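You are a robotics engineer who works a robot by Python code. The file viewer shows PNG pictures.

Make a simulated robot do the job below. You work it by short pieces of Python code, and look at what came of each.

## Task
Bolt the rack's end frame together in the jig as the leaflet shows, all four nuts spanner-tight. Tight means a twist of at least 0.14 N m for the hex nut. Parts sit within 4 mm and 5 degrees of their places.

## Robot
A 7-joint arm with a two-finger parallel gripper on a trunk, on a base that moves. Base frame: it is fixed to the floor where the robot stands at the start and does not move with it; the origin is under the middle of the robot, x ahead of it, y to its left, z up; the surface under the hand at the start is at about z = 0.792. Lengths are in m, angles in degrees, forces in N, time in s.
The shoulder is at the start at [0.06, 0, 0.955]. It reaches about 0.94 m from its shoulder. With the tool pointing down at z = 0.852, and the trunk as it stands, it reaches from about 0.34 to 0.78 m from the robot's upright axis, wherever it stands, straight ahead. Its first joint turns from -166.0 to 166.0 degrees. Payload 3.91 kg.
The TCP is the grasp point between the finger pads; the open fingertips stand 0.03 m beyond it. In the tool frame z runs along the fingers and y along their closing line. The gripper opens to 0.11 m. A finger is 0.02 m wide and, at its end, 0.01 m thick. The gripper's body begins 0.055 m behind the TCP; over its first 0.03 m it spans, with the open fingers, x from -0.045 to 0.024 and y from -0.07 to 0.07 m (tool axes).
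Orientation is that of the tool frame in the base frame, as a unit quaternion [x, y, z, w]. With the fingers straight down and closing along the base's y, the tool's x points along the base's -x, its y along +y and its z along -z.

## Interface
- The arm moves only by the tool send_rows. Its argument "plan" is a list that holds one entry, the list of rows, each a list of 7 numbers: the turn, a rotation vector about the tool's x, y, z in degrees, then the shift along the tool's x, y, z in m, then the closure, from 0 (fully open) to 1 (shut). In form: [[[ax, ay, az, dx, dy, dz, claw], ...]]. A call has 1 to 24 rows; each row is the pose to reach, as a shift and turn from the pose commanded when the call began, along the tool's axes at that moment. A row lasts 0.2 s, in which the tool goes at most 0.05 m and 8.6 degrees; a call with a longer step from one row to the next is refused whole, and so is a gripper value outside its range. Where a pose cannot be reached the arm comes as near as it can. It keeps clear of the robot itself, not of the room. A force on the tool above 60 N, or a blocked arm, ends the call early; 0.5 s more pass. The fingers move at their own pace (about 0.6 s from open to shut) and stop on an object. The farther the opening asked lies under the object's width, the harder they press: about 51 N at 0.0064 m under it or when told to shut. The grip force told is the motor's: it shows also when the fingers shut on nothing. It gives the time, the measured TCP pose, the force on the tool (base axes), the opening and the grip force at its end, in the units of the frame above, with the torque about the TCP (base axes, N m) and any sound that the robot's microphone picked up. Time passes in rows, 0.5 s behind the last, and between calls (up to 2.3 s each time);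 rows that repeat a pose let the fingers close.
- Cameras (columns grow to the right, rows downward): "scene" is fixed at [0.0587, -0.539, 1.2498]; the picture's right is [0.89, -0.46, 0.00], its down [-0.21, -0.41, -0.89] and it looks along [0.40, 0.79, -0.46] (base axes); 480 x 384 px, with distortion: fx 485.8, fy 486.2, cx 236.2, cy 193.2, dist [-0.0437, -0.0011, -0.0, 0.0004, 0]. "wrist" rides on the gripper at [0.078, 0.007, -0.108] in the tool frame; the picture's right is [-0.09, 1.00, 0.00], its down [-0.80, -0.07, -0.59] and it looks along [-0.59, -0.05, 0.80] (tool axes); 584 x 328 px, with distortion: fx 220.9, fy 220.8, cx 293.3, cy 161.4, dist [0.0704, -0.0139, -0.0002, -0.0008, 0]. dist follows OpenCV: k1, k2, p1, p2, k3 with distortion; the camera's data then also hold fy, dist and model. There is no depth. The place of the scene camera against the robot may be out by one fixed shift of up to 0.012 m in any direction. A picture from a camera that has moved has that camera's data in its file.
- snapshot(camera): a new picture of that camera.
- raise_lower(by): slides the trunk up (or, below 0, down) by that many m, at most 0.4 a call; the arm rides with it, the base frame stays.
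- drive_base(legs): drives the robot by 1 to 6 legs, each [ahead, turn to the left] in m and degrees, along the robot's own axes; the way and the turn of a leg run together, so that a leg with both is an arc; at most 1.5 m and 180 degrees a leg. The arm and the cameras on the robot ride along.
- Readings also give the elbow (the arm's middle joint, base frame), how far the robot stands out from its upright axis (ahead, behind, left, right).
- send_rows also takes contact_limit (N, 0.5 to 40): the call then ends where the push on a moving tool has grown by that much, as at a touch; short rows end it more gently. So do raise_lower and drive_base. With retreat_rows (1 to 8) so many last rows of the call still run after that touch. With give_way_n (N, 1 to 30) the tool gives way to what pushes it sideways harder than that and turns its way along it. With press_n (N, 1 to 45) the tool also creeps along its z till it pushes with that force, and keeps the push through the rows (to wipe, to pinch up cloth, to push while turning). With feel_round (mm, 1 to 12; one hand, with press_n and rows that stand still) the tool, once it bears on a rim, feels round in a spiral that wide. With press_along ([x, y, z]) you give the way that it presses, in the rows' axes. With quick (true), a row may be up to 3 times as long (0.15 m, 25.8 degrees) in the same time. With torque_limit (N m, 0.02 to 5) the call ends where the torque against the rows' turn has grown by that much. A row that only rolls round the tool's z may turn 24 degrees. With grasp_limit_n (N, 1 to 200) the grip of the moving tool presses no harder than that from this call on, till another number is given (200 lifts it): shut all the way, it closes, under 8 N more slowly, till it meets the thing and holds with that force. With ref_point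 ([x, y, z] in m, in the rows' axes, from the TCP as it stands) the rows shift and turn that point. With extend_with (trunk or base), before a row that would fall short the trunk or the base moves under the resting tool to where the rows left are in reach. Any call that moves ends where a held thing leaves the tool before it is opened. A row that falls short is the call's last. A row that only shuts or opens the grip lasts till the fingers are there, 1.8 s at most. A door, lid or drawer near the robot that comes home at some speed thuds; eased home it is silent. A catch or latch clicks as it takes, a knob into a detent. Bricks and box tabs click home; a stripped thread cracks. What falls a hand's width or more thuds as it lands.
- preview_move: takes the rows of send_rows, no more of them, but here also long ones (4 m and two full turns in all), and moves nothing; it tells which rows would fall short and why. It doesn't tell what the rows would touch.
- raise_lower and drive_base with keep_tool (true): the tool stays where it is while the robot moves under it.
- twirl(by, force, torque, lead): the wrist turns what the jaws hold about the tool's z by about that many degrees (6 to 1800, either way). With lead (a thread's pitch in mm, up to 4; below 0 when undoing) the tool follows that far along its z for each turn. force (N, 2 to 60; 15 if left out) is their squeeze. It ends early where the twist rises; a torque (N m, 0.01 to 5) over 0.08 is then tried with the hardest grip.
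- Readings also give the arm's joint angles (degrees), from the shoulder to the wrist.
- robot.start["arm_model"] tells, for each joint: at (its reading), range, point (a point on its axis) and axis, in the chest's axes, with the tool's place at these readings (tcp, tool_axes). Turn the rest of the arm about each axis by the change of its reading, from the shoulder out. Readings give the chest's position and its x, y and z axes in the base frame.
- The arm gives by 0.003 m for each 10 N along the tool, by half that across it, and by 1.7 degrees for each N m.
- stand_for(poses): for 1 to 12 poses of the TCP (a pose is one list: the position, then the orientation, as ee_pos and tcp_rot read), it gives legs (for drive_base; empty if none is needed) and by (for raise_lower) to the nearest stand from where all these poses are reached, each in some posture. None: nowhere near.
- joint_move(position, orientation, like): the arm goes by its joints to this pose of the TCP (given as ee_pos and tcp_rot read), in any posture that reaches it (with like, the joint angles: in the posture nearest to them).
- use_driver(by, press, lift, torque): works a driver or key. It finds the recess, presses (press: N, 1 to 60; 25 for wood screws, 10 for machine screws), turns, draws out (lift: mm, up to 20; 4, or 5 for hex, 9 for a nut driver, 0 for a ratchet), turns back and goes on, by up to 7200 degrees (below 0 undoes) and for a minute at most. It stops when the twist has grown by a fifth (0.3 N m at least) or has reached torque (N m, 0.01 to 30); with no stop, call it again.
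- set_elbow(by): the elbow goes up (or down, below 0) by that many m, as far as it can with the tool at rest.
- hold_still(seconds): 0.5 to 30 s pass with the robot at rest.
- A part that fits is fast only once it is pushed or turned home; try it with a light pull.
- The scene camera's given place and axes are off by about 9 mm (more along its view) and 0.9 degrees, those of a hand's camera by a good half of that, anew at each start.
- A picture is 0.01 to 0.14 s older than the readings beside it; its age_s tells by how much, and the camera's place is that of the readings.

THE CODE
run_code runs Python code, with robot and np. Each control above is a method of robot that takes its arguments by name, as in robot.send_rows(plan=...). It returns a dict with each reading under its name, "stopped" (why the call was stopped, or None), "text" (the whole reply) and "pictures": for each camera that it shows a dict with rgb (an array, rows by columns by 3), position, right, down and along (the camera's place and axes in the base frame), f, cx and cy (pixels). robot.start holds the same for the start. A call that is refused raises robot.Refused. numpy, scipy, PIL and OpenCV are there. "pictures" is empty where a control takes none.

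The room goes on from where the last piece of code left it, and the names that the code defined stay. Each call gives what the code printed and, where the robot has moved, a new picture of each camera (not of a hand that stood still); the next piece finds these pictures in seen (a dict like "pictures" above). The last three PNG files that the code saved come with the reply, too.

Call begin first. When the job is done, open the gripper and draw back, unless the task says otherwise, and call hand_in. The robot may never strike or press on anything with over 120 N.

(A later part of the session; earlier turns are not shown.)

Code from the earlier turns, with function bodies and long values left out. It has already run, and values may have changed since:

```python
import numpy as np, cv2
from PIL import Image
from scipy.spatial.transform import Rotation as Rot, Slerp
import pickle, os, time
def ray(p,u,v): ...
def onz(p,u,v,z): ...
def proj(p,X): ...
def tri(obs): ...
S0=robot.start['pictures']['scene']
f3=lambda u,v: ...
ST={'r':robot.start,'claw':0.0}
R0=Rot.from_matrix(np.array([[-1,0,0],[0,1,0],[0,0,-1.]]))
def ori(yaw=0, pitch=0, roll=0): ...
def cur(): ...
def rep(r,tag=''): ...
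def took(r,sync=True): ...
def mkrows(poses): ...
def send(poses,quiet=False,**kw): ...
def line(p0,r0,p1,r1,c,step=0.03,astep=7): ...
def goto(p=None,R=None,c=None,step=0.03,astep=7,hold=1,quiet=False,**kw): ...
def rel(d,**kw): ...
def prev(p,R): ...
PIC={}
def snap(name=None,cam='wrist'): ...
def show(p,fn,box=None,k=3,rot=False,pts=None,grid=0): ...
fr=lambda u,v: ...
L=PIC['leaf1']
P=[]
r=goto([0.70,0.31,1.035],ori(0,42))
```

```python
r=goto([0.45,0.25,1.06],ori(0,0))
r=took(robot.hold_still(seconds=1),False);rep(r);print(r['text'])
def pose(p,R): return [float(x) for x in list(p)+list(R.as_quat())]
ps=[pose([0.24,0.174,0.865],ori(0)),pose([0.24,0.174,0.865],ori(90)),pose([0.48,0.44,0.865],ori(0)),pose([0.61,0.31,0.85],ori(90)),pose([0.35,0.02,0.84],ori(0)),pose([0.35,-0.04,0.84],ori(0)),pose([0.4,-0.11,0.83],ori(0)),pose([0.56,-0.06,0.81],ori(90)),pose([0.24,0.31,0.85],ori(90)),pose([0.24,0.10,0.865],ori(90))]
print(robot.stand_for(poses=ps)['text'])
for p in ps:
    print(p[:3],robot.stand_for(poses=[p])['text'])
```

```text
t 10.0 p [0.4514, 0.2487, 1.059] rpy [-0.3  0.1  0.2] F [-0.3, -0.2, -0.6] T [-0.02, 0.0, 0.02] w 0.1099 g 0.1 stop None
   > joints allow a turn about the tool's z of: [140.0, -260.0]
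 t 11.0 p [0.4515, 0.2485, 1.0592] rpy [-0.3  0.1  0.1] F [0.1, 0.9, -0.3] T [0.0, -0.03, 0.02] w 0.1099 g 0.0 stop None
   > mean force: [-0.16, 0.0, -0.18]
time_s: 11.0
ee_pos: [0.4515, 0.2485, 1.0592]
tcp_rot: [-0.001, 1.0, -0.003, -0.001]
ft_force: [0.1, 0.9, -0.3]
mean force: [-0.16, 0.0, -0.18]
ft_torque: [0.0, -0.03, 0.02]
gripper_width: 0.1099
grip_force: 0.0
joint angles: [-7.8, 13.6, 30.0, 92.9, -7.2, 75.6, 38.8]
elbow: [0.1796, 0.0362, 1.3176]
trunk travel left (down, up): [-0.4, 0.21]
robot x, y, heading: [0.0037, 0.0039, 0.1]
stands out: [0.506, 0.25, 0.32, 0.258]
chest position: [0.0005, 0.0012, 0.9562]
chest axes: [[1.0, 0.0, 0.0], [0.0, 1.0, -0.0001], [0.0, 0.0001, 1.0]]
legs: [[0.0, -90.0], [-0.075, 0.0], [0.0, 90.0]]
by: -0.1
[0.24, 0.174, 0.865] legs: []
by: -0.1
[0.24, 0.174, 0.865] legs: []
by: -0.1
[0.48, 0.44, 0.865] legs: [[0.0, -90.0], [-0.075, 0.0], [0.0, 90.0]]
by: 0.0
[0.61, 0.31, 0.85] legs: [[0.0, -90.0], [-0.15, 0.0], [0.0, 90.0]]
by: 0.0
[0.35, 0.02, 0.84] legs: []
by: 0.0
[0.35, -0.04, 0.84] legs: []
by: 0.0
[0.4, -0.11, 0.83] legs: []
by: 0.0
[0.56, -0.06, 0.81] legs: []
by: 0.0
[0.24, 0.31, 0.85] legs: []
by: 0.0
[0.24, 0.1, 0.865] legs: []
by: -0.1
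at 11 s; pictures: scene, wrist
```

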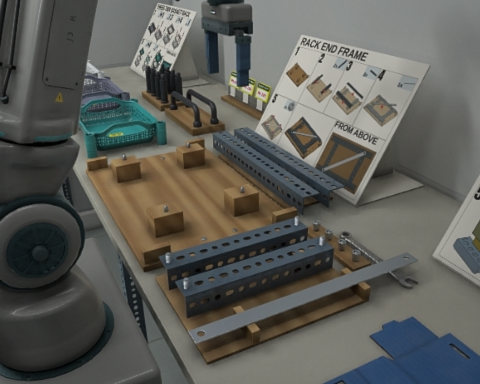

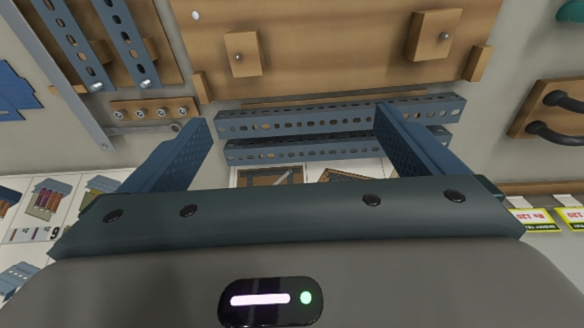

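```python
AM=robot.start['arm_model']
def fk(q,chest=None,all=False):
    if chest is None: chest=np.array(ST['r']['chest position']);CA=np.array(ST['r']['chest axes']).T
    else: CA=np.eye(3)
    Rm=np.eye(3);t=np.zeros(3);pts=[];axs=[]
    for i in range(7):
        a=np.array(AM['axis'][i]);a=a/np.linalg.norm(a);p=np.array(AM['point'][i])
        pts.append(CA@(Rm@p+t)+chest);axs.append(CA@Rm@a)
        Ri=Rot.from_rotvec(a*np.radians(q[i]-AM['at'][i])).as_matrix()
        t=t+Rm@(p-Ri@p);Rm=Rm@Ri
    P=CA@(Rm@np.array(AM['tcp'])+t)+chest;Rt=CA@Rm@np.array(AM['tool_axes']).T
    if all:return P,Rt,np.array(pts),np.array(axs)
    return P,Rt
print(fk(ST['r']['joint angles']),ST['r']['ee_pos'])
for p,y in [([0.24,0.174,0.865],0),([0.24,0.174,0.865],90),([0.24,0.174,0.865],-90),([0.48,0.44,0.865],0),([0.48,0.44,0.865],90),([0.61,0.31,0.85],90),([0.61,0.31,0.85],-90),([0.35,0.02,0.84],0),([0.35,0.44,0.84],179),([0.35,0.44,0.84],-179),([0.24,0.31,0.85],90),([0.24,0.44,0.85],0)]:
    print(p,y,end=' ');prev(p,ori(y))
```

```text
(array([0.4517, 0.25  , 1.0608]), array([[-1.    , -0.0022, -0.0007],
       [-0.0022,  1.    , -0.0054],
       [ 0.0007, -0.0054, -1.    ]])) [0.4515, 0.2485, 1.0592]
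[0.24, 0.174, 0.865] 0 would fall short: row 1 (row 1: joint 4 at its end (1 is at the shoulder); short by 0.005 m and 0.0 degrees; the last pose is in reach with the trunk moved by -0.05 m; with extend_with the robot looks for a place from which the rows are in reach)
[0.24, 0.174, 0.865] 90 would fall short: row 1 (row 1: joint 4 at its end (1 is at the shoulder); short by 0.007 m and 2.0 degrees; the last pose is in reach with the trunk moved by -0.05 m; with extend_with the robot looks for a place from which the rows are in reach)
[0.24, 0.174, 0.865] -90 would fall short: row 1 (row 1: joint 4 at its end (1 is at the shoulder); short by 0.007 m and 2.0 degrees; the last pose is in reach with the trunk moved by -0.05 m; with extend_with the robot looks for a place from which the rows are in reach)
[0.48, 0.44, 0.865] 0 every row is in reach
[0.48, 0.44, 0.865] 90 every row is in reach
[0.61, 0.31, 0.85] 90 every row is in reach
[0.61, 0.31, 0.85] -90 every row is in reach
[0.35, 0.02, 0.84] 0 every row is in reach
[0.35, 0.44, 0.84] 179 every row is in reach
[0.35, 0.44, 0.84] -179 would fall short: row 1 (row 1: joint 7 at its end (1 is at the shoulder); short by 0.013 m and 9.0 degrees; another posture of the arm reaches the last pose; with extend_with the robot looks for a place from which the rows are in reach)
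[0.24, 0.31, 0.85] 90 every row is in reach
[0.24, 0.44, 0.85] 0 every row is in reach
at 11 s; pictures: scene, wrist
```

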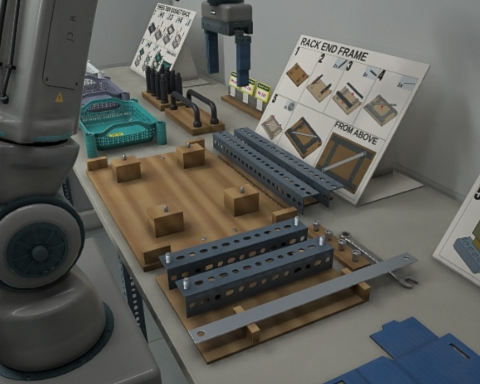

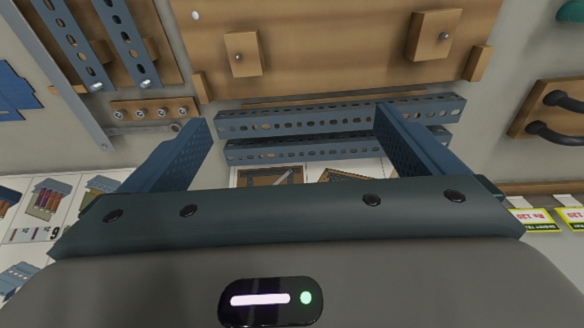

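```python
r=took(robot.drive_base(legs=[[-0.06,0]]));print(r['text'])
RD={}
def view(name,p,R,**kw):
    r=goto(p,R,quiet=True,hold=2,**kw)
    s=robot.snapshot(camera='wrist')
    PIC[name]=s['pictures']['wrist'];RD[name]={k:v for k,v in r.items() if k!='pictures'}
    rep(r,name)
    return PIC[name]
view('v1',[0.42,0.17,0.95],ori(0))
view('v2',[0.42,0.0,0.95],ori(0))
view('v3',[0.56,-0.03,0.93],ori(0))
for n,f in (('v1','a'),('v2','b'),('v3','c')): show(PIC[n],f+'.png',box=(0,0,584,200),rot=True)
s=robot.snapshot(camera='wrist');print(s.keys())
```

```text
time_s: 12.2
ee_pos: [0.3907, 0.249, 1.0592]
tcp_rot: [-0.001, 1.0, -0.003, -0.001]
ft_force: [-0.1, 0.0, 0.8]
ft_torque: [-0.02, 0.0, 0.0]
gripper_width: 0.1099
grip_force: 0.1
joint angles: [-7.7, 13.6, 30.0, 92.9, -7.1, 75.6, 38.7]
elbow: [0.116, 0.0362, 1.3187]
trunk travel left (down, up): [-0.4, 0.21]
robot x, y, heading: [-0.062, -0.0024, -0.2]
stands out: [0.506, 0.25, 0.319, 0.258]
chest position: [-0.0619, -0.0002, 0.9548]
chest axes: [[1.0, -0.0003, 0.0002], [0.0003, 1.0, -0.0001], [-0.0002, 0.0001, 1.0]]
v1 t 14.0 p [0.4197, 0.1721, 0.9504] rpy [0.2 0.  0. ] F [0.3, 0.1, 0.1] T [-0.02, 0.03, 0.04] w 0.1099 g 0.1 stop None
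   > mean force: [0.27, 0.21, -0.54]
   > joints allow a turn about the tool's z of: [150.0, -250.0]
v2 t 15.7 p [0.419, -0.0019, 0.9494] rpy [0.3 0.  0. ] F [-0.3, -0.8, -0.4] T [-0.01, 0.02, -0.01] w 0.1099 g 0.1 stop None
   > mean force: [0.02, -0.84, -0.61]
   > joints allow a turn about the tool's z of: [170.0, -230.0]
v3 t 17.4 p [0.561, -0.0307, 0.9296] rpy [0.2 0.1 0. ] F [0.5, 0.7, 0.0] T [0.01, 0.0, -0.01] w 0.1099 g 0.1 stop None
   > mean force: [0.45, -0.57, 0.2]
   > joints allow a turn about the tool's z of: [210.0, -210.0]
dict_keys(['stopped', 'text', 'taken', 'pictures'])
at 17 s; pictures: scene, wrist, a.png, b.png, c.png
```

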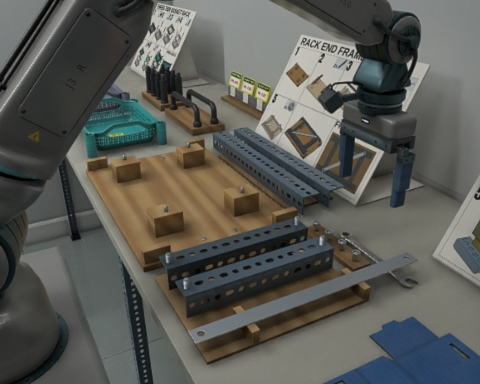

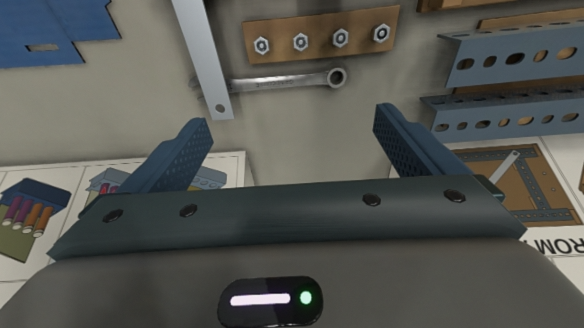

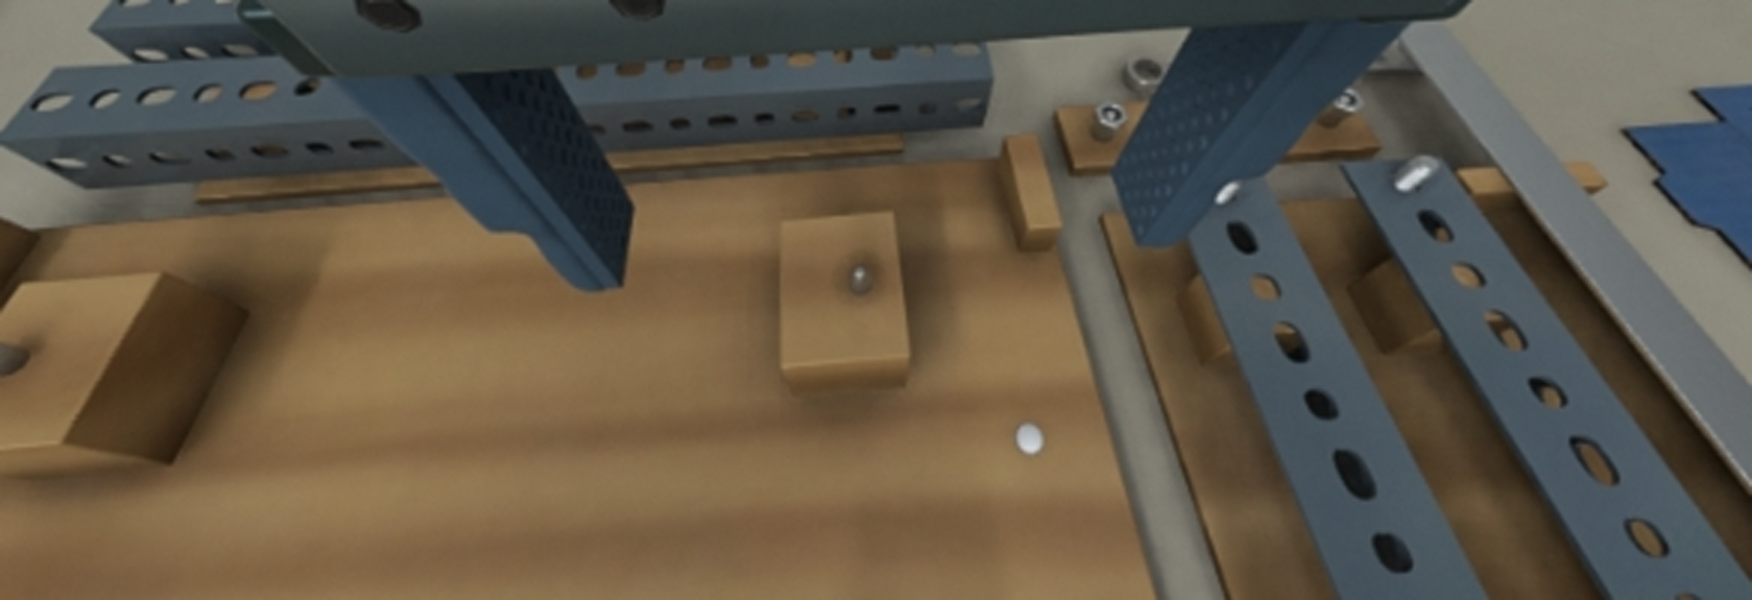

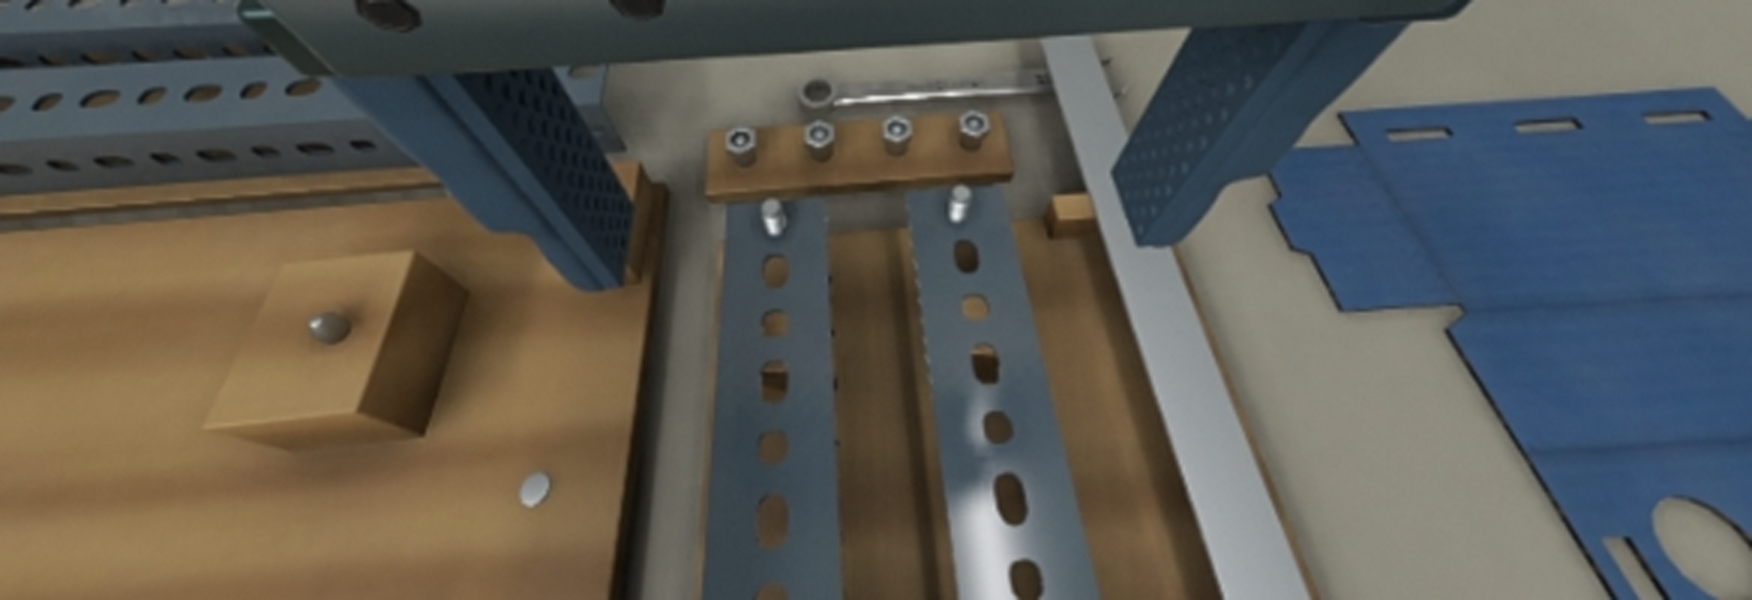

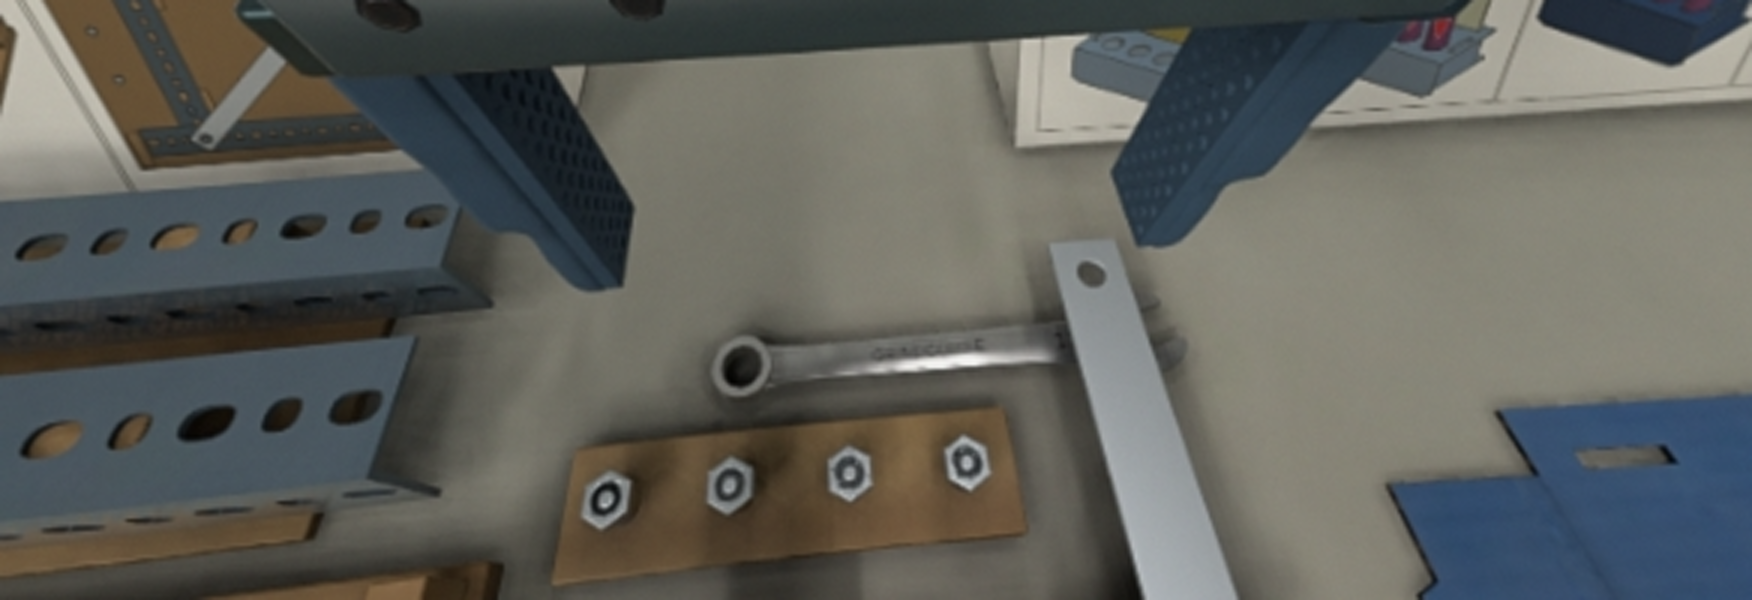

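```python
view('v4',[0.44,0.05,0.93],ori(-45))
view('v5',[0.42,0.04,0.92],ori(-90))
view('v6',[0.40,0.03,0.95],ori(-135))
view('v7',[0.38,0.03,0.92],ori(-90))
view('v8',[0.32,0.03,0.93],ori(0))
view('v9',[0.40,0.03,0.93],ori(45))
view('v10',[0.42,0.02,0.92],ori(90))
view('v11',[0.40,0.04,0.96],ori(135))
view('v12',[0.38,0.04,0.93],ori(175))
def mont(names,fn,cols=3,box=(0,0,584,200),k=1):
    ims=[cv2.resize(PIC[n]['rgb'][box[1]:box[3],box[0]:box[2]],None,fx=k,fy=k,interpolation=cv2.INTER_CUBIC) for n in names]
    while len(ims)%cols: ims.append(ims[0]*0)
    Image.fromarray(np.vstack([np.hstack(ims[i:i+cols]) for i in range(0,len(ims),cols)])).save(fn)
mont(['v%d'%i for i in range(1,13)],'a.png')
```

```text
v4 t 19.3 p [0.4385, 0.048, 0.9294] rpy [  0.2   0.2 -45.4] F [0.0, -1.5, -0.5] T [0.0, 0.01, 0.04] w 0.1099 g 0.0 stop None
   > mean force: [-0.11, 0.14, -0.1]
   > joints allow a turn about the tool's z of: [130.0, -280.0]
v5 t 21.1 p [0.4196, 0.04, 0.9194] rpy [ -0.2  -0.2 -90.2] F [0.1, 0.0, 0.3] T [-0.03, 0.01, -0.04] w 0.1099 g 0.1 stop None
   > mean force: [0.11, 0.16, 0.55]
   > joints allow a turn about the tool's z of: [80.0, -330.0]
v6 t 23.3 p [0.3986, 0.0294, 0.9495] rpy [   0.     0.  -134.8] F [0.4, -0.5, 0.2] T [-0.03, -0.01, 0.02] w 0.1099 g 0.1 stop None
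   > mean force: [-0.2, -0.21, 0.19]
   > joints allow a turn about the tool's z of: [30.0, -320.0]
v7 t 25.1 p [0.3788, 0.0292, 0.9212] rpy [ -0.   -0.2 -89.8] F [-0.2, 0.0, -0.5] T [-0.03, -0.03, 0.01] w 0.1099 g 0.1 stop None
   > mean force: [0.01, 0.39, -0.2]
   > joints allow a turn about the tool's z of: [80.0, -270.0]
v8 t 28.3 p [0.3203, 0.0286, 0.93] rpy [ 0.1 -0.1  0.1] F [0.0, 0.4, 0.0] T [-0.02, 0.02, 0.0] w 0.1099 g 0.1 stop None
   > mean force: [-0.11, 0.0, 0.18]
   > joints allow a turn about the tool's z of: [160.0, -170.0]
v9 t 30.1 p [0.4009, 0.0305, 0.9305] rpy [-0.2  0.2 45.2] F [0.9, 0.5, -0.4] T [0.01, 0.0, -0.02] w 0.1099 g 0.0 stop None
   > mean force: [0.2, 0.14, 0.22]
   > joints allow a turn about the tool's z of: [220.0, -140.0]
v10 t 32.0 p [0.4203, 0.0206, 0.9192] rpy [ 0.2 -0.2 90.3] F [-0.6, -0.3, 0.9] T [-0.01, 0.0, 0.0] w 0.1099 g 0.1 stop None
   > mean force: [-0.22, -0.49, -0.06]
   > joints allow a turn about the tool's z of: [270.0, -140.0]
v11 t 34.0 p [0.3983, 0.0391, 0.9597] rpy [  0.   0. 135.] F [-0.1, -0.5, -0.5] T [0.0, 0.02, 0.02] w 0.1099 g 0.1 stop None
   > mean force: [-0.01, 0.17, 0.13]
   > joints allow a turn about the tool's z of: [300.0, -50.0]
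v12 t 35.7 p [0.3789, 0.0401, 0.9315] rpy [  0.1   0.  175.1] F [-0.2, -0.2, 1.2] T [0.01, -0.01, 0.0] w 0.1099 g 0.0 stop None
   > mean force: [-0.07, -0.1, -0.14]
   > joints allow a turn about the tool's z of: [340.0, -10.0]
at 36 s; pictures: scene, wrist, a.png
```

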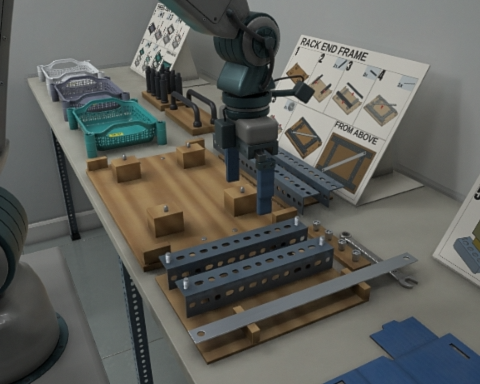

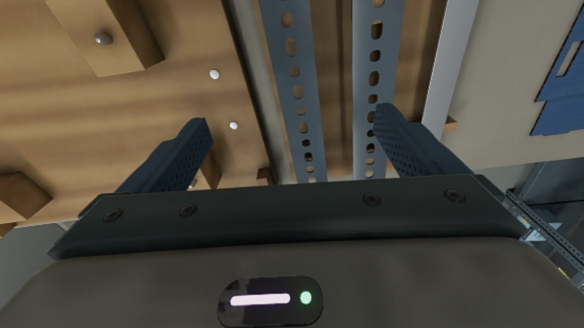

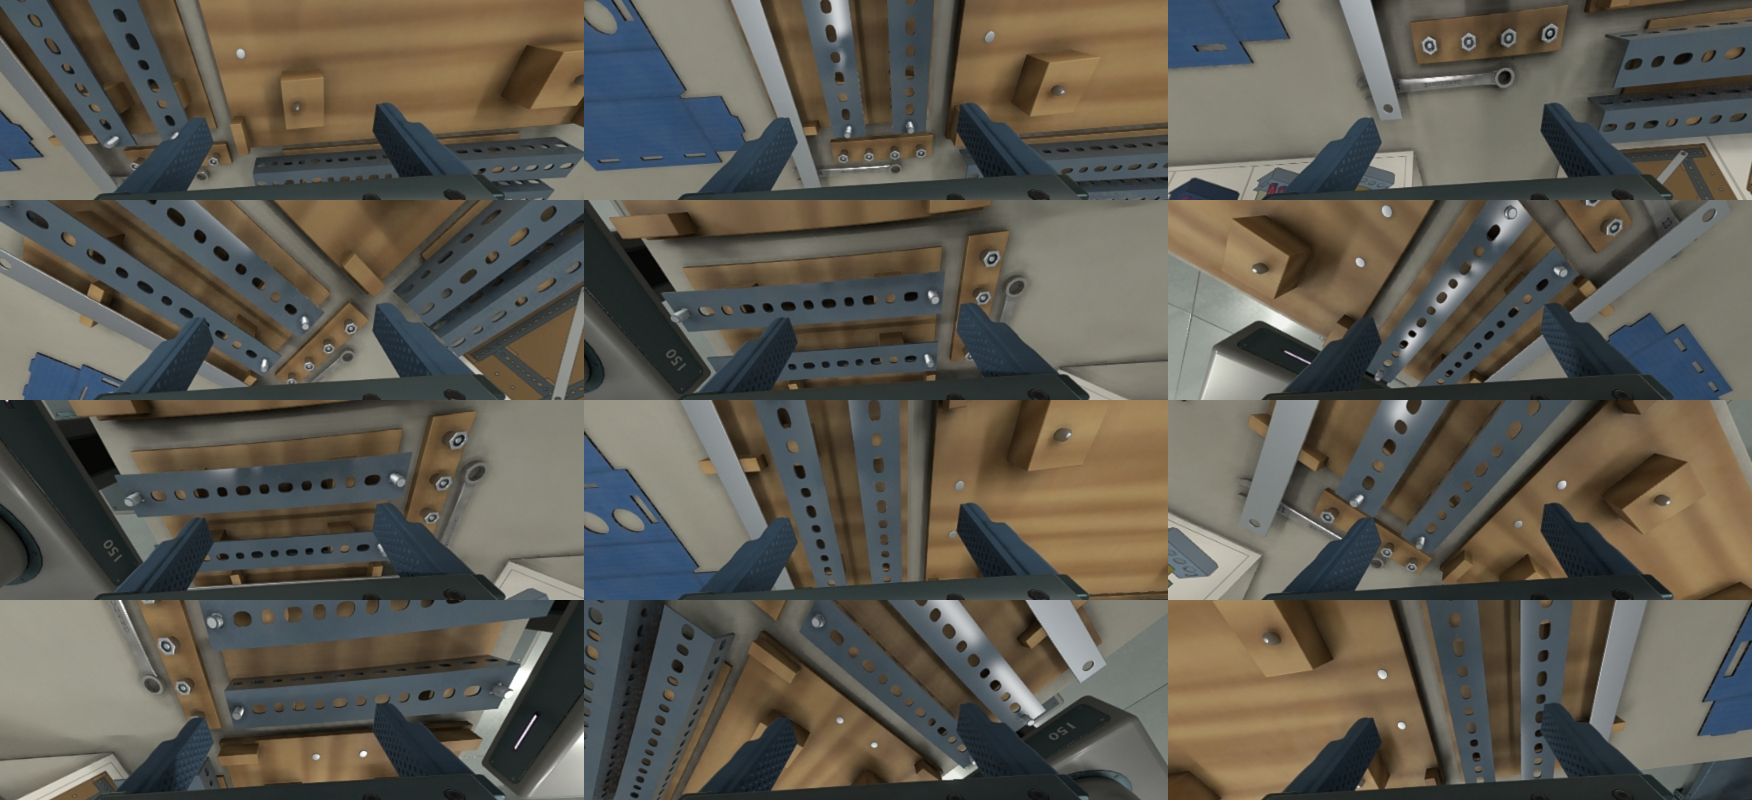

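```python
# mask of gripper (open) in wrist picture
GM=np.ones((328,584),np.uint8)
cv2.fillPoly(GM,[np.array([(0,328),(0,290),(45,255),(96,190),(115,188),(160,138),(194,114),(208,114),(217,142),(195,186),(396,174),(370,133),(373,100),(392,99),(425,120),(476,171),(505,180),(530,235),(584,280),(584,328)])],0)
def ortho(p,z,xr,yr,res=0.00025,mask=None):
    # picture: up = +x, left = +y
    xs=np.arange(xr[1],xr[0],-res);ys=np.arange(yr[1],yr[0],-res)
    X,Y=np.meshgrid(xs,ys,indexing='ij')
    Pw=np.stack([X.ravel(),Y.ravel(),np.full(X.size,z)],1)
    uv=proj(p,Pw).astype(np.float32).reshape(*X.shape,2)
    d=Pw-p['position'];ca=(d@p['along'])/np.linalg.norm(d,axis=1)
    uv[(ca<0.5).reshape(X.shape)]=-100
    o=cv2.remap(p['rgb'],uv[...,0],uv[...,1],cv2.INTER_CUBIC)
    if mask is not None:
        m=cv2.remap(mask,uv[...,0],uv[...,1],cv2.INTER_NEAREST);o=o*m[...,None]
    return o
def ogrid(o,xr,yr,res,step=0.01,lab=2):
    o=o.copy()
    for i in range(int(np.ceil(xr[0]/step)),int(np.floor(xr[1]/step))+1):
        r=int(round((xr[1]-i*step)/res));cv2.line(o,(0,r),(7,r),(255,255,0),1)
        if i%lab==0:cv2.putText(o,'%g'%round(i*step*1000,1),(9,r+4),0,0.4,(255,255,0),1)
    for i in range(int(np.ceil(yr[0]/step)),int(np.floor(yr[1]/step))+1):
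        c=int(round((yr[1]-i*step)/res));cv2.line(o,(c,0),(c,7),(255,255,0),1)
        if i%lab==0:cv2.putText(o,'%g'%round(i*step*1000,1),(c-12,19),0,0.4,(255,255,0),1)
    return o
xr=(0.2,0.55);yr=(-0.07,0.07)
ims=[ogrid(ortho(PIC['v%d'%i],0.828,xr,yr,0.0005,GM),xr,yr,0.0005) for i in (1,2,4,5,6,7,8,9,10,11,12,3)]
Image.fromarray(np.vstack([np.hstack(ims[:6]),np.hstack(ims[6:])])).save('a.png')
```

```text
at 36 s; pictures: a.png
```

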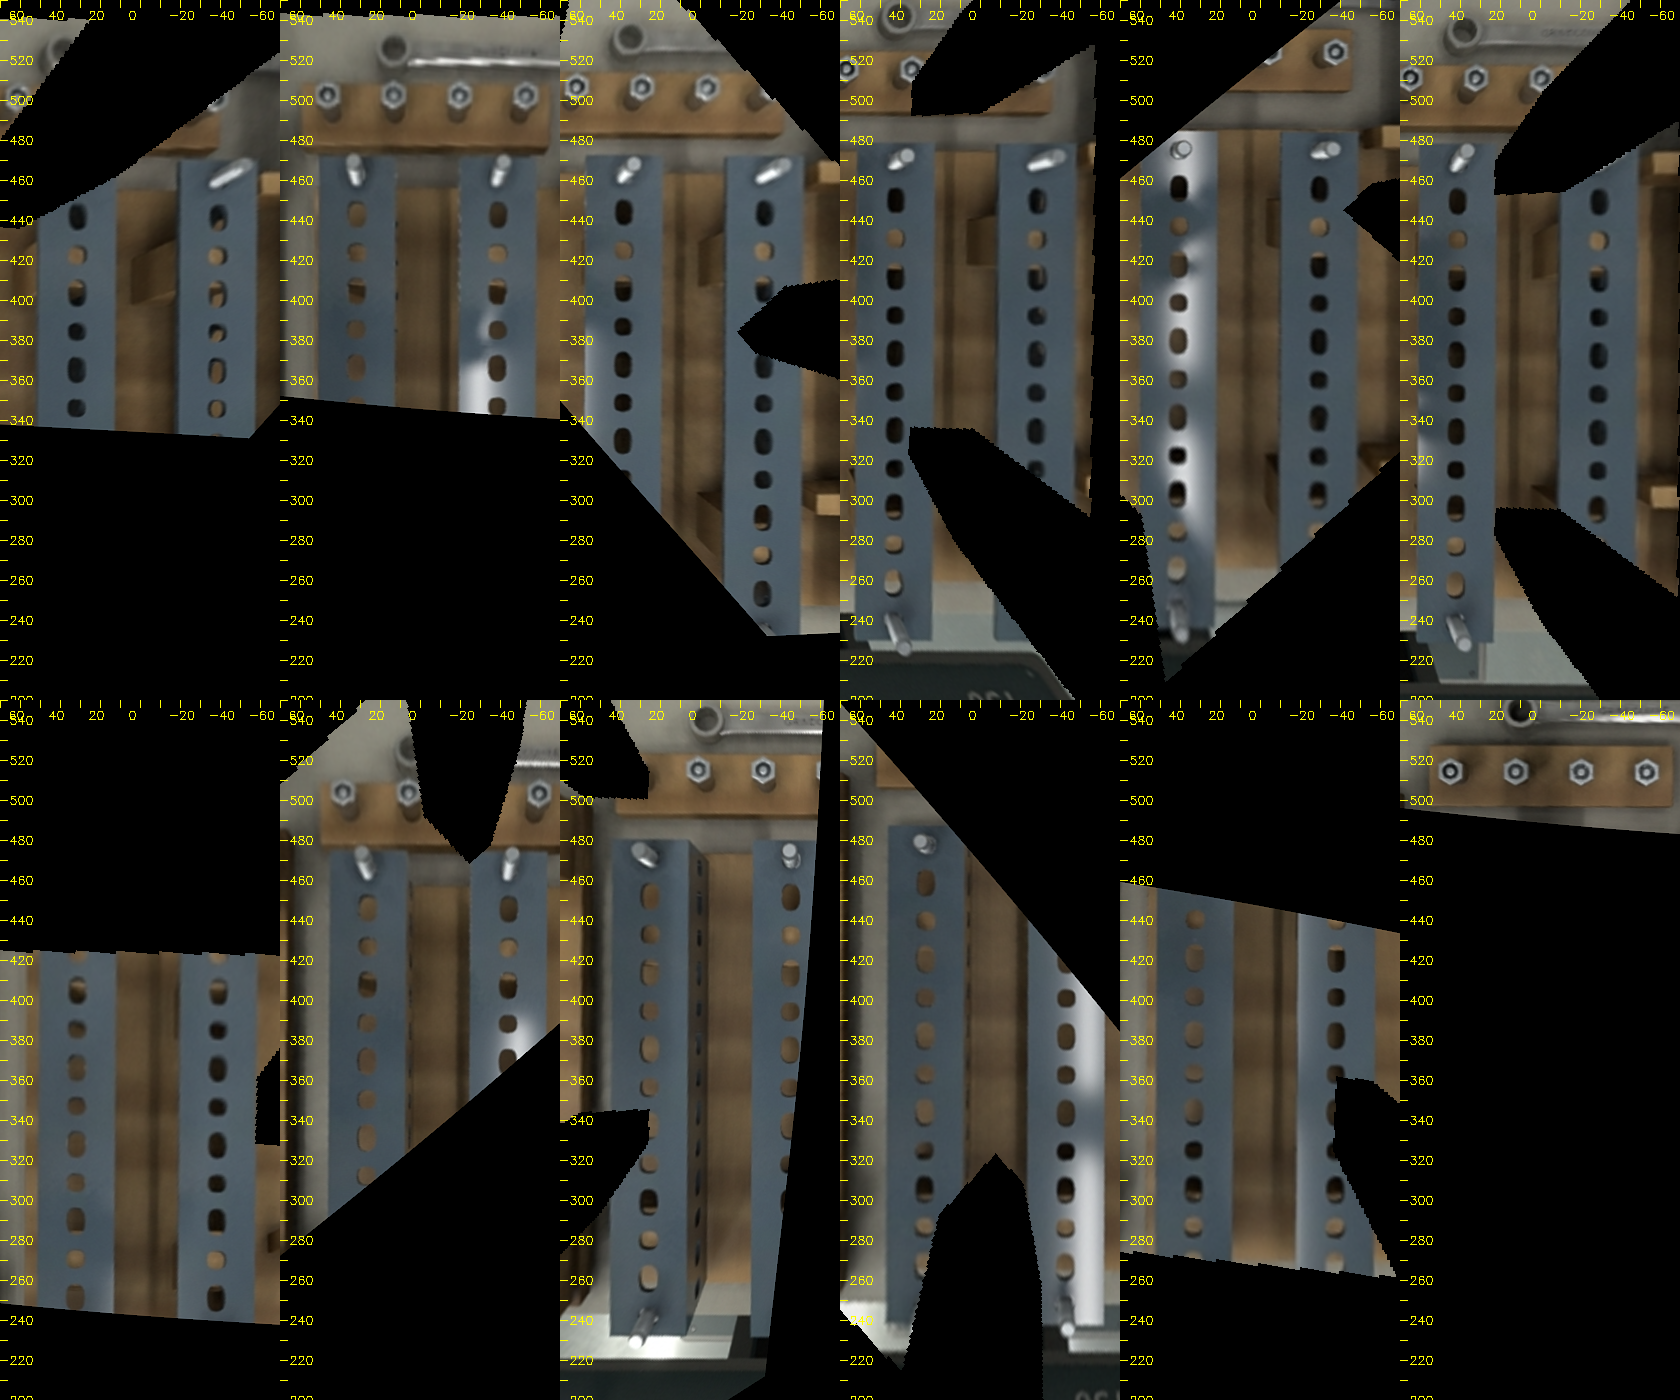

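```python
from scipy.ndimage import map_coordinates, gaussian_filter
from scipy.optimize import least_squares, minimize
def stadium(L,Wd,ang=0,n=40):
    r=Wd/2;h=(L-Wd)/2;pts=[];ns=[]
    for t in np.linspace(0,2*np.pi,n,endpoint=False)+np.pi/n:
        c,s=np.cos(t),np.sin(t);pts.append((r*c+np.sign(c)*h,r*s));ns.append((c,s))
    if h>0.0004:
        for a in np.linspace(-h,h,int(2*h/0.0007)+1):
            for sg in(1,-1):pts.append((a,sg*r));ns.append((0,sg))
    M=np.array([[np.cos(ang),-np.sin(ang)],[np.sin(ang),np.cos(ang)]])
    return np.array(pts)@M.T,np.array(ns)@M.T
def findhole(p,c,L,Wd,ang=0,search=0.002,mask=GM,res=0.0002):
    h=L/2+search+0.003
    xr=(c[0]-h,c[0]+h);yr=(c[1]-h,c[1]+h)
    uv=proj(p,[[c[0]+a,c[1]+b,c[2]] for a in(-L/2,L/2) for b in(-L/2,L/2)])
    if (uv[:,0].min()<2 or uv[:,0].max()>581 or uv[:,1].min()<2 or uv[:,1].max()>325):return None
    if mask is not None and not all(mask[int(v),int(u)] for u,v in uv):return None
    o=ortho(p,c[2],xr,yr,res).astype(float)
    gx=-np.stack([gaussian_filter(o[...,k],1.5,order=(1,0)) for k in range(3)],-1)
    gy=-np.stack([gaussian_filter(o[...,k],1.5,order=(0,1)) for k in range(3)],-1)
    def score(dx,dy,g=0):
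        pts,ns=stadium(L+g,Wd+g,ang)
        rr=(xr[1]-(c[0]+dx[:,None]+pts[None,:,0]))/res;cc=(yr[1]-(c[1]+dy[:,None]+pts[None,:,1]))/res
        t=0
        for k in range(3):
            t=t+(map_coordinates(gx[...,k],[rr,cc],order=1)*ns[:,0]+map_coordinates(gy[...,k],[rr,cc],order=1)*ns[:,1])**2
        return (t**0.25).mean(1)
    g=np.arange(-search,search+1e-9,0.0002);DX,DY=[a.ravel() for a in np.meshgrid(g,g)]
    s=score(DX,DY);i=s.argmax()
    m=minimize(lambda v:-score(v[:1]*1e-3,v[1:2]*1e-3,v[2]*1e-3)[0]+0.02*v[2]**2,[DX[i]*1e3,DY[i]*1e3,0.0],method='Nelder-Mead',options=dict(xatol=0.01,fatol=1e-4,initial_simplex=np.array([DX[i]*1e3,DY[i]*1e3,0.0])+np.vstack([np.zeros(3),np.eye(3)*0.2])))
    X=np.array([c[0]+m.x[0]*1e-3,c[1]+m.x[1]*1e-3,c[2]])
    return X,proj(p,X)[0],-m.fun,m.x[2]
off={'v1':(424.5,31.5),'v2':(424.5,31.5),'v4':(424.5,38),'v5':(431,42),'v6':(437,40.5),'v7':(431,41.5),'v8':(424,31.5),'v9':(427,26.5),'v10':(433,25),'v11':(440,27.5),'v12':(440,32.5)}
OBS=[]
for n,(x,y) in off.items():
    for rl in (0,1):
        for k in range(-1,10):
            Lh=0.0135 if k%2 else (0.009 if k in(0,8) else 0.0105)
            c=[x/1e3-0.01915*k,y/1e3-0.0705*rl+0.00005*k,0.828]
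            f=findhole(PIC[n],c,Lh,0.009)
            if f is not None: OBS.append((n,(rl,k),f[1],f[2],f[3]))
print(len(OBS), np.median([o[4] for o in OBS]))
ims=[]
for n in off:
    ims.append(show(PIC[n],'t.png',box=(0,0,584,200),k=1,pts=[o[2] for o in OBS if o[0]==n]))
ims.append(ims[0]*0)
Image.fromarray(np.vstack([np.hstack(ims[i:i+3]) for i in range(0,12,3)])).save('a.png');os.remove('t.png')
# camera in tool, nominal
for n in ['v1','v5','v12']:
    p=PIC[n];r=RD[n];Rt=Rot.from_quat(r['tcp_rot'])
    print(Rt.inv().apply(p['position']-r['ee_pos']),Rt.inv().apply(np.array([p['right'],p['down'],p['along']])).ravel())
```

```text
162 -0.26534342842536784
[ 0.0786  0.0059 -0.1083] [-0.086   0.9963 -0.0006 -0.8011 -0.0696 -0.5945 -0.5923 -0.0507  0.8041]
[ 0.078   0.0065 -0.1091] [-0.0887  0.9961 -0.0012 -0.8024 -0.0721 -0.5925 -0.5903 -0.0517  0.8055]
[ 0.0778  0.0087 -0.1084] [-0.0885  0.9961 -0.0013 -0.8013 -0.072  -0.5938 -0.5916 -0.0515  0.8045]
at 36 s; pictures: a.png
```

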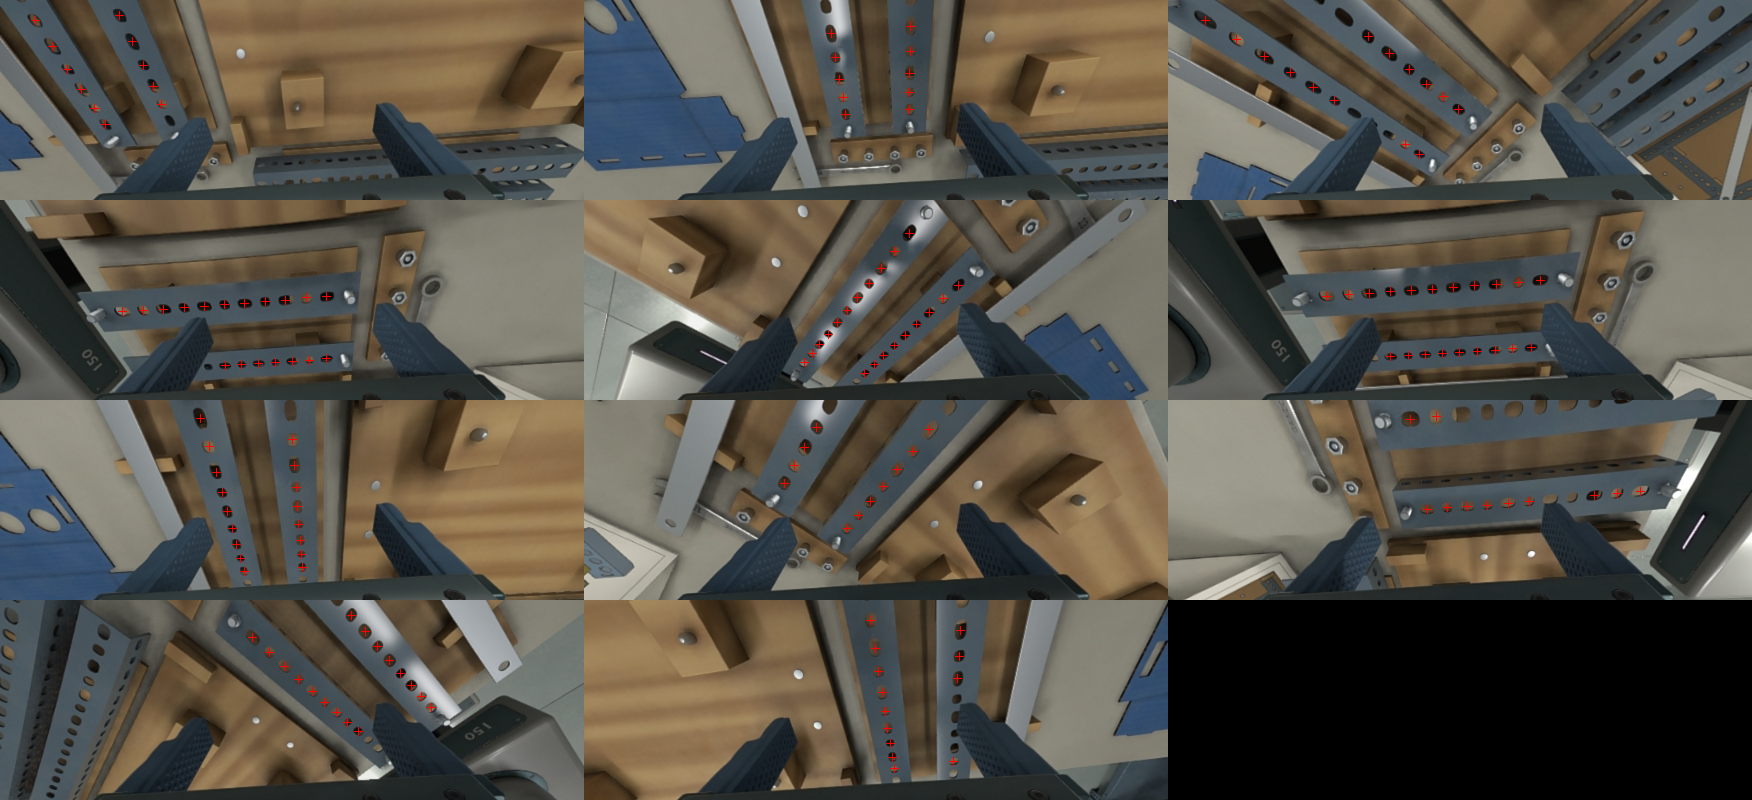

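```python
def camR(p):
    M=np.array([p['right'],p['down'],p['along']]).T
    U,_,Vt=np.linalg.svd(M);return U@Vt
def corr(p,h,d=None):
    Rc=camR(p);q=dict(p)
    pos=p['position']+Rc@h[:3];Rn=Rc@Rot.from_rotvec(h[3:6]).as_matrix()
    if d is not None:
        pos=pos+d[:3];Rn=Rot.from_rotvec(d[3:6]).as_matrix()@Rn
    q['position']=pos;q['right'],q['down'],q['along']=Rn.T
    if len(h)>6: q['f']=p['f']*(1+h[6]);q['fy']=p['fy']*(1+h[6])
    return q
names=list(off)
def pts_model(v):
    P={}
    for rl in(0,1):
        x,y,z,a=v[rl*4:rl*4+4]
        for k in range(-1,10): P[(rl,k)]=np.array([x-(k-4)*v[8]*np.cos(a),y-(k-4)*v[8]*np.sin(a),z])
    return P
def runba(PP,sp,sr,fitf=False):
    def res(v):
        h=v[:7].copy();
        if not fitf:h[6]=0
        P=pts_model(v[7:16]);out=[]
        for i,n in enumerate(names):
            d=v[16+6*i:22+6*i]*np.array([sp]*3+[sr]*3)
            q=corr(PP[n],h,d);ob=[o for o in OBS if o[0]==n]
            out.append(((proj(q,[P[o[1]] for o in ob])-np.array([o[2] for o in ob]))/0.25).ravel())
        out.append(v[16:]);out.append(v[:3]/0.006);out.append(v[3:6]/0.01);out.append(v[6:7]/0.01)
        return np.concatenate(out)
    v0=np.r_[np.zeros(7),0.355,0.033,0.828,0,0.355,-0.0375,0.828,0,0.01905,np.zeros(6*len(names))]
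    m=least_squares(res,v0,loss='soft_l1',x_scale='jac')
    e=m.fun[:2*len(OBS)]*0.25
    C=np.linalg.inv(m.jac.T@m.jac)
    print('rms px',e.std(),'cost',m.cost,'h',m.x[:3]*1e3,np.degrees(m.x[3:6]),m.x[6],'\n sd',np.sqrt(np.diag(C))[:3]*1e3,np.degrees(np.sqrt(np.diag(C))[3:6]),'\n',m.x[7:16],np.sqrt(np.diag(C))[7:16])
    return m
m0=runba(PIC,1e-6,1e-6)
m1=runba(PIC,0.0005,0.002)
print(np.round(m1.x[16:].reshape(-1,6)*np.array([0.5]*3+[0.115]*3),2))
```

```text
rms px 0.4989306587915081 cost 310.673268644368 h [  1.5798  19.7776 -14.5816] [-0.307   0.2049 -0.2554] 3.319472429385436e-22 
 sd [0.2139 7.1424 9.7295] [0.091  0.0476 0.0326] 
 [ 0.3554  0.0335  0.8525  0.0002  0.3555 -0.0373  0.8519  0.0038  0.0191] [0.0001 0.     0.012  0.0008 0.0001 0.0001 0.012  0.0011 0.    ]
rms px 0.1803521223461545 cost 65.96800698116125 h [1.7681 8.544  4.159 ] [ 0.2141  0.1411 -0.2508] 1.40462514076981e-22 
 sd [0.4337 5.4692 7.3537] [0.1012 0.1459 0.1868] 
 [ 0.3555  0.0334  0.8304  0.0002  0.3555 -0.0369  0.8301 -0.0003  0.0191] [0.0003 0.0003 0.0092 0.004  0.0004 0.0004 0.0092 0.004  0.0001]
[[ 0.08  0.13  0.06 -0.    0.02  0.02]
 [-0.19  0.16 -0.    0.02  0.04  0.03]
 [-0.16  0.2   0.75  0.02 -0.01 -0.08]
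 [-0.19 -0.68 -0.24 -0.01  0.03  0.01]
 [ 0.19 -0.19  0.83 -0.08  0.02  0.03]
 [ 0.25 -0.11 -0.51  0.   -0.07  0.04]
 [ 0.05 -0.06  0.11 -0.02  0.01  0.06]
 [-0.08 -0.09 -0.1  -0.03  0.02 -0.  ]
 [ 0.22 -0.38  0.21 -0.05  0.01 -0.05]
 [-0.79  0.33 -0.44  0.09  0.03 -0.06]
 [ 0.34  0.72 -0.22  0.07  0.    0.  ]]
at 36 s; pictures: none, as the robot has not moved
```

```python
T=[];Q=[]
for i in range(1,13):
    n='v%d'%i;p=PIC[n];r=RD[n];Rt=Rot.from_quat(r['tcp_rot'])
    T.append(Rt.inv().apply(p['position']-r['ee_pos']));Q.append(Rt.inv()*Rot.from_matrix(camR(p)))
T=np.array(T);Tc=T.mean(0);Qc=Rot.concatenate(Q).mean();print(Tc,T.std(0))
def tcp_from_cam(p):
    Rt=Rot.from_matrix(camR(p))*Qc.inv();return p['position']-Rt.apply(Tc),Rt
for i in range(1,13):
    n='v%d'%i;P_,R_=tcp_from_cam(PIC[n]);print(n,P_,RD[n]['ee_pos'],fk(RD[n]['joint angles'])[0],np.round((R_*R0.inv()).as_euler('xyz',degrees=True),2))
goto([0.38,0.03,0.96],ori(90),quiet=True)
view('w1',[0.36,0.0,0.92],ori(90,25))
view('w2',[0.36,0.05,0.93],ori(90,-25))
view('w3',[0.37,0.0,0.92],ori(0,-25))
view('w4',[0.37,0.0,0.91],ori(0,28))
view('w5',[0.38,0.0,0.93],ori(0,0,25))
view('w6',[0.38,0.0,0.93],ori(0,0,-25))
view('w7',[0.38,0.0,1.03],ori(0))
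view('w8',[0.38,0.0,0.885],ori(0))
mont(['w%d'%i for i in range(1,9)],'a.png')
```

```text
[ 0.0782  0.0071 -0.108 ] [0.0006 0.0008 0.0007]
v1 [0.4193 0.1711 0.9506] [0.4197, 0.1721, 0.9504] [0.4186 0.1704 0.95  ] [ 0.26 -0.    0.09]
v2 [ 0.4198 -0.0021  0.95  ] [0.419, -0.0019, 0.9494] [ 0.4189 -0.0021  0.9494] [ 0.23 -0.04  0.15]
v3 [ 0.561  -0.0309  0.9285] [0.561, -0.0307, 0.9296] [ 0.5596 -0.032   0.9283] [0.15 0.05 0.07]
v4 [0.4394 0.0479 0.929 ] [0.4385, 0.048, 0.9294] [0.4382 0.0483 0.9296] [  0.11   0.21 -45.29]
v5 [0.419  0.0401 0.9203] [0.4196, 0.04, 0.9194] [0.4179 0.0396 0.9198] [ -0.09  -0.03 -90.22]
v6 [0.3987 0.0293 0.9497] [0.3986, 0.0294, 0.9495] [0.3983 0.0288 0.9504] [  -0.16   -0.03 -134.94]
v7 [0.3789 0.0284 0.9213] [0.3788, 0.0292, 0.9212] [0.3788 0.0284 0.9208] [ -0.04  -0.09 -89.76]
v8 [0.3193 0.0285 0.9295] [0.3203, 0.0286, 0.93] [0.3184 0.0281 0.9291] [ 0.11 -0.11 -0.06]
v9 [0.4012 0.0301 0.9295] [0.4009, 0.0305, 0.9305] [0.4003 0.0299 0.9291] [ 0.08  0.09 45.12]
v10 [0.4192 0.0207 0.9199] [0.4203, 0.0206, 0.9192] [0.419  0.0201 0.9205] [ 0.12 -0.23 90.31]
v11 [0.3999 0.0387 0.9597] [0.3983, 0.0391, 0.9597] [0.3988 0.0389 0.9599] [  0.09   0.04 134.96]
v12 [0.3784 0.0386 0.9318] [0.3789, 0.0401, 0.9315] [0.3787 0.0387 0.9312] [  0.19   0.04 175.02]
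w1 t 40.1 p [0.3595, -0.0016, 0.9219] rpy [ -0.5 -25.   90.2] F [0.6, 0.3, 0.1] T [-0.01, 0.0, -0.02] w 0.1099 g 0.1 stop None
   > mean force: [-0.35, -0.29, -0.3]
   > joints allow a turn about the tool's z of: [300.0, -50.0]
w2 t 42.2 p [0.36, 0.0495, 0.9321] rpy [-0.1 25.1 89.7] F [0.2, 0.2, -0.3] T [-0.03, 0.03, 0.02] w 0.1099 g 0.0 stop None
   > mean force: [0.14, 0.38, 0.38]
   > joints allow a turn about the tool's z of: [220.0, -160.0]
w3 t 45.3 p [0.3703, 0.0007, 0.9199] rpy [-0.  24.8 -0.1] F [-0.3, -0.2, 0.3] T [0.01, 0.0, -0.03] w 0.1099 g 0.0 stop None
   > mean force: [0.33, 0.0, 0.25]
   > joints allow a turn about the tool's z of: [180.0, -240.0]
w4 t 47.5 p [0.3693, -0.0006, 0.9099] rpy [  0.  -28.1  -0.1] F [-0.3, -0.2, 0.1] T [0.02, 0.02, -0.01] w 0.1099 g 0.0 stop None
   > mean force: [0.32, 0.51, 0.05]
   > joints allow a turn about the tool's z of: [180.0, -180.0]
w5 t 49.3 p [0.3795, -0.0015, 0.9293] rpy [25.1  0.2  0.2] F [-0.1, 0.2, 0.7] T [0.03, -0.02, 0.02] w 0.1099 g 0.1 stop None
   > mean force: [0.04, 0.16, 0.07]
   > joints allow a turn about the tool's z of: [210.0, -140.0]
w6 t 51.3 p [0.3791, 0.0003, 0.9277] rpy [-25.2  -0.1  -0.1] F [0.5, 0.7, 1.5] T [-0.02, 0.0, -0.02] w 0.1099 g 0.1 stop None
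   > mean force: [0.16, -0.11, 0.18]
   > joints allow a turn about the tool's z of: [140.0, -210.0]
w7 t 52.7 p [0.3799, 0.0017, 1.0276] rpy [ 0.3 -0.1 -0. ] F [0.6, 0.4, 0.6] T [-0.01, -0.07, -0.01] w 0.1099 g 0.0 stop None
   > mean force: [0.33, 0.2, 0.74]
   > joints allow a turn about the tool's z of: [170.0, -170.0]
w8 t 54.3 p [0.381, -0.0031, 0.8862] rpy [ 0.2 -0.1 -0.1] F [0.4, 0.1, 0.1] T [-0.02, 0.03, 0.02] w 0.1099 g 0.1 stop None
   > mean force: [-0.02, 0.07, -0.87]
   > joints allow a turn about the tool's z of: [240.0, -180.0]
at 54 s; pictures: scene, wrist, a.png
```

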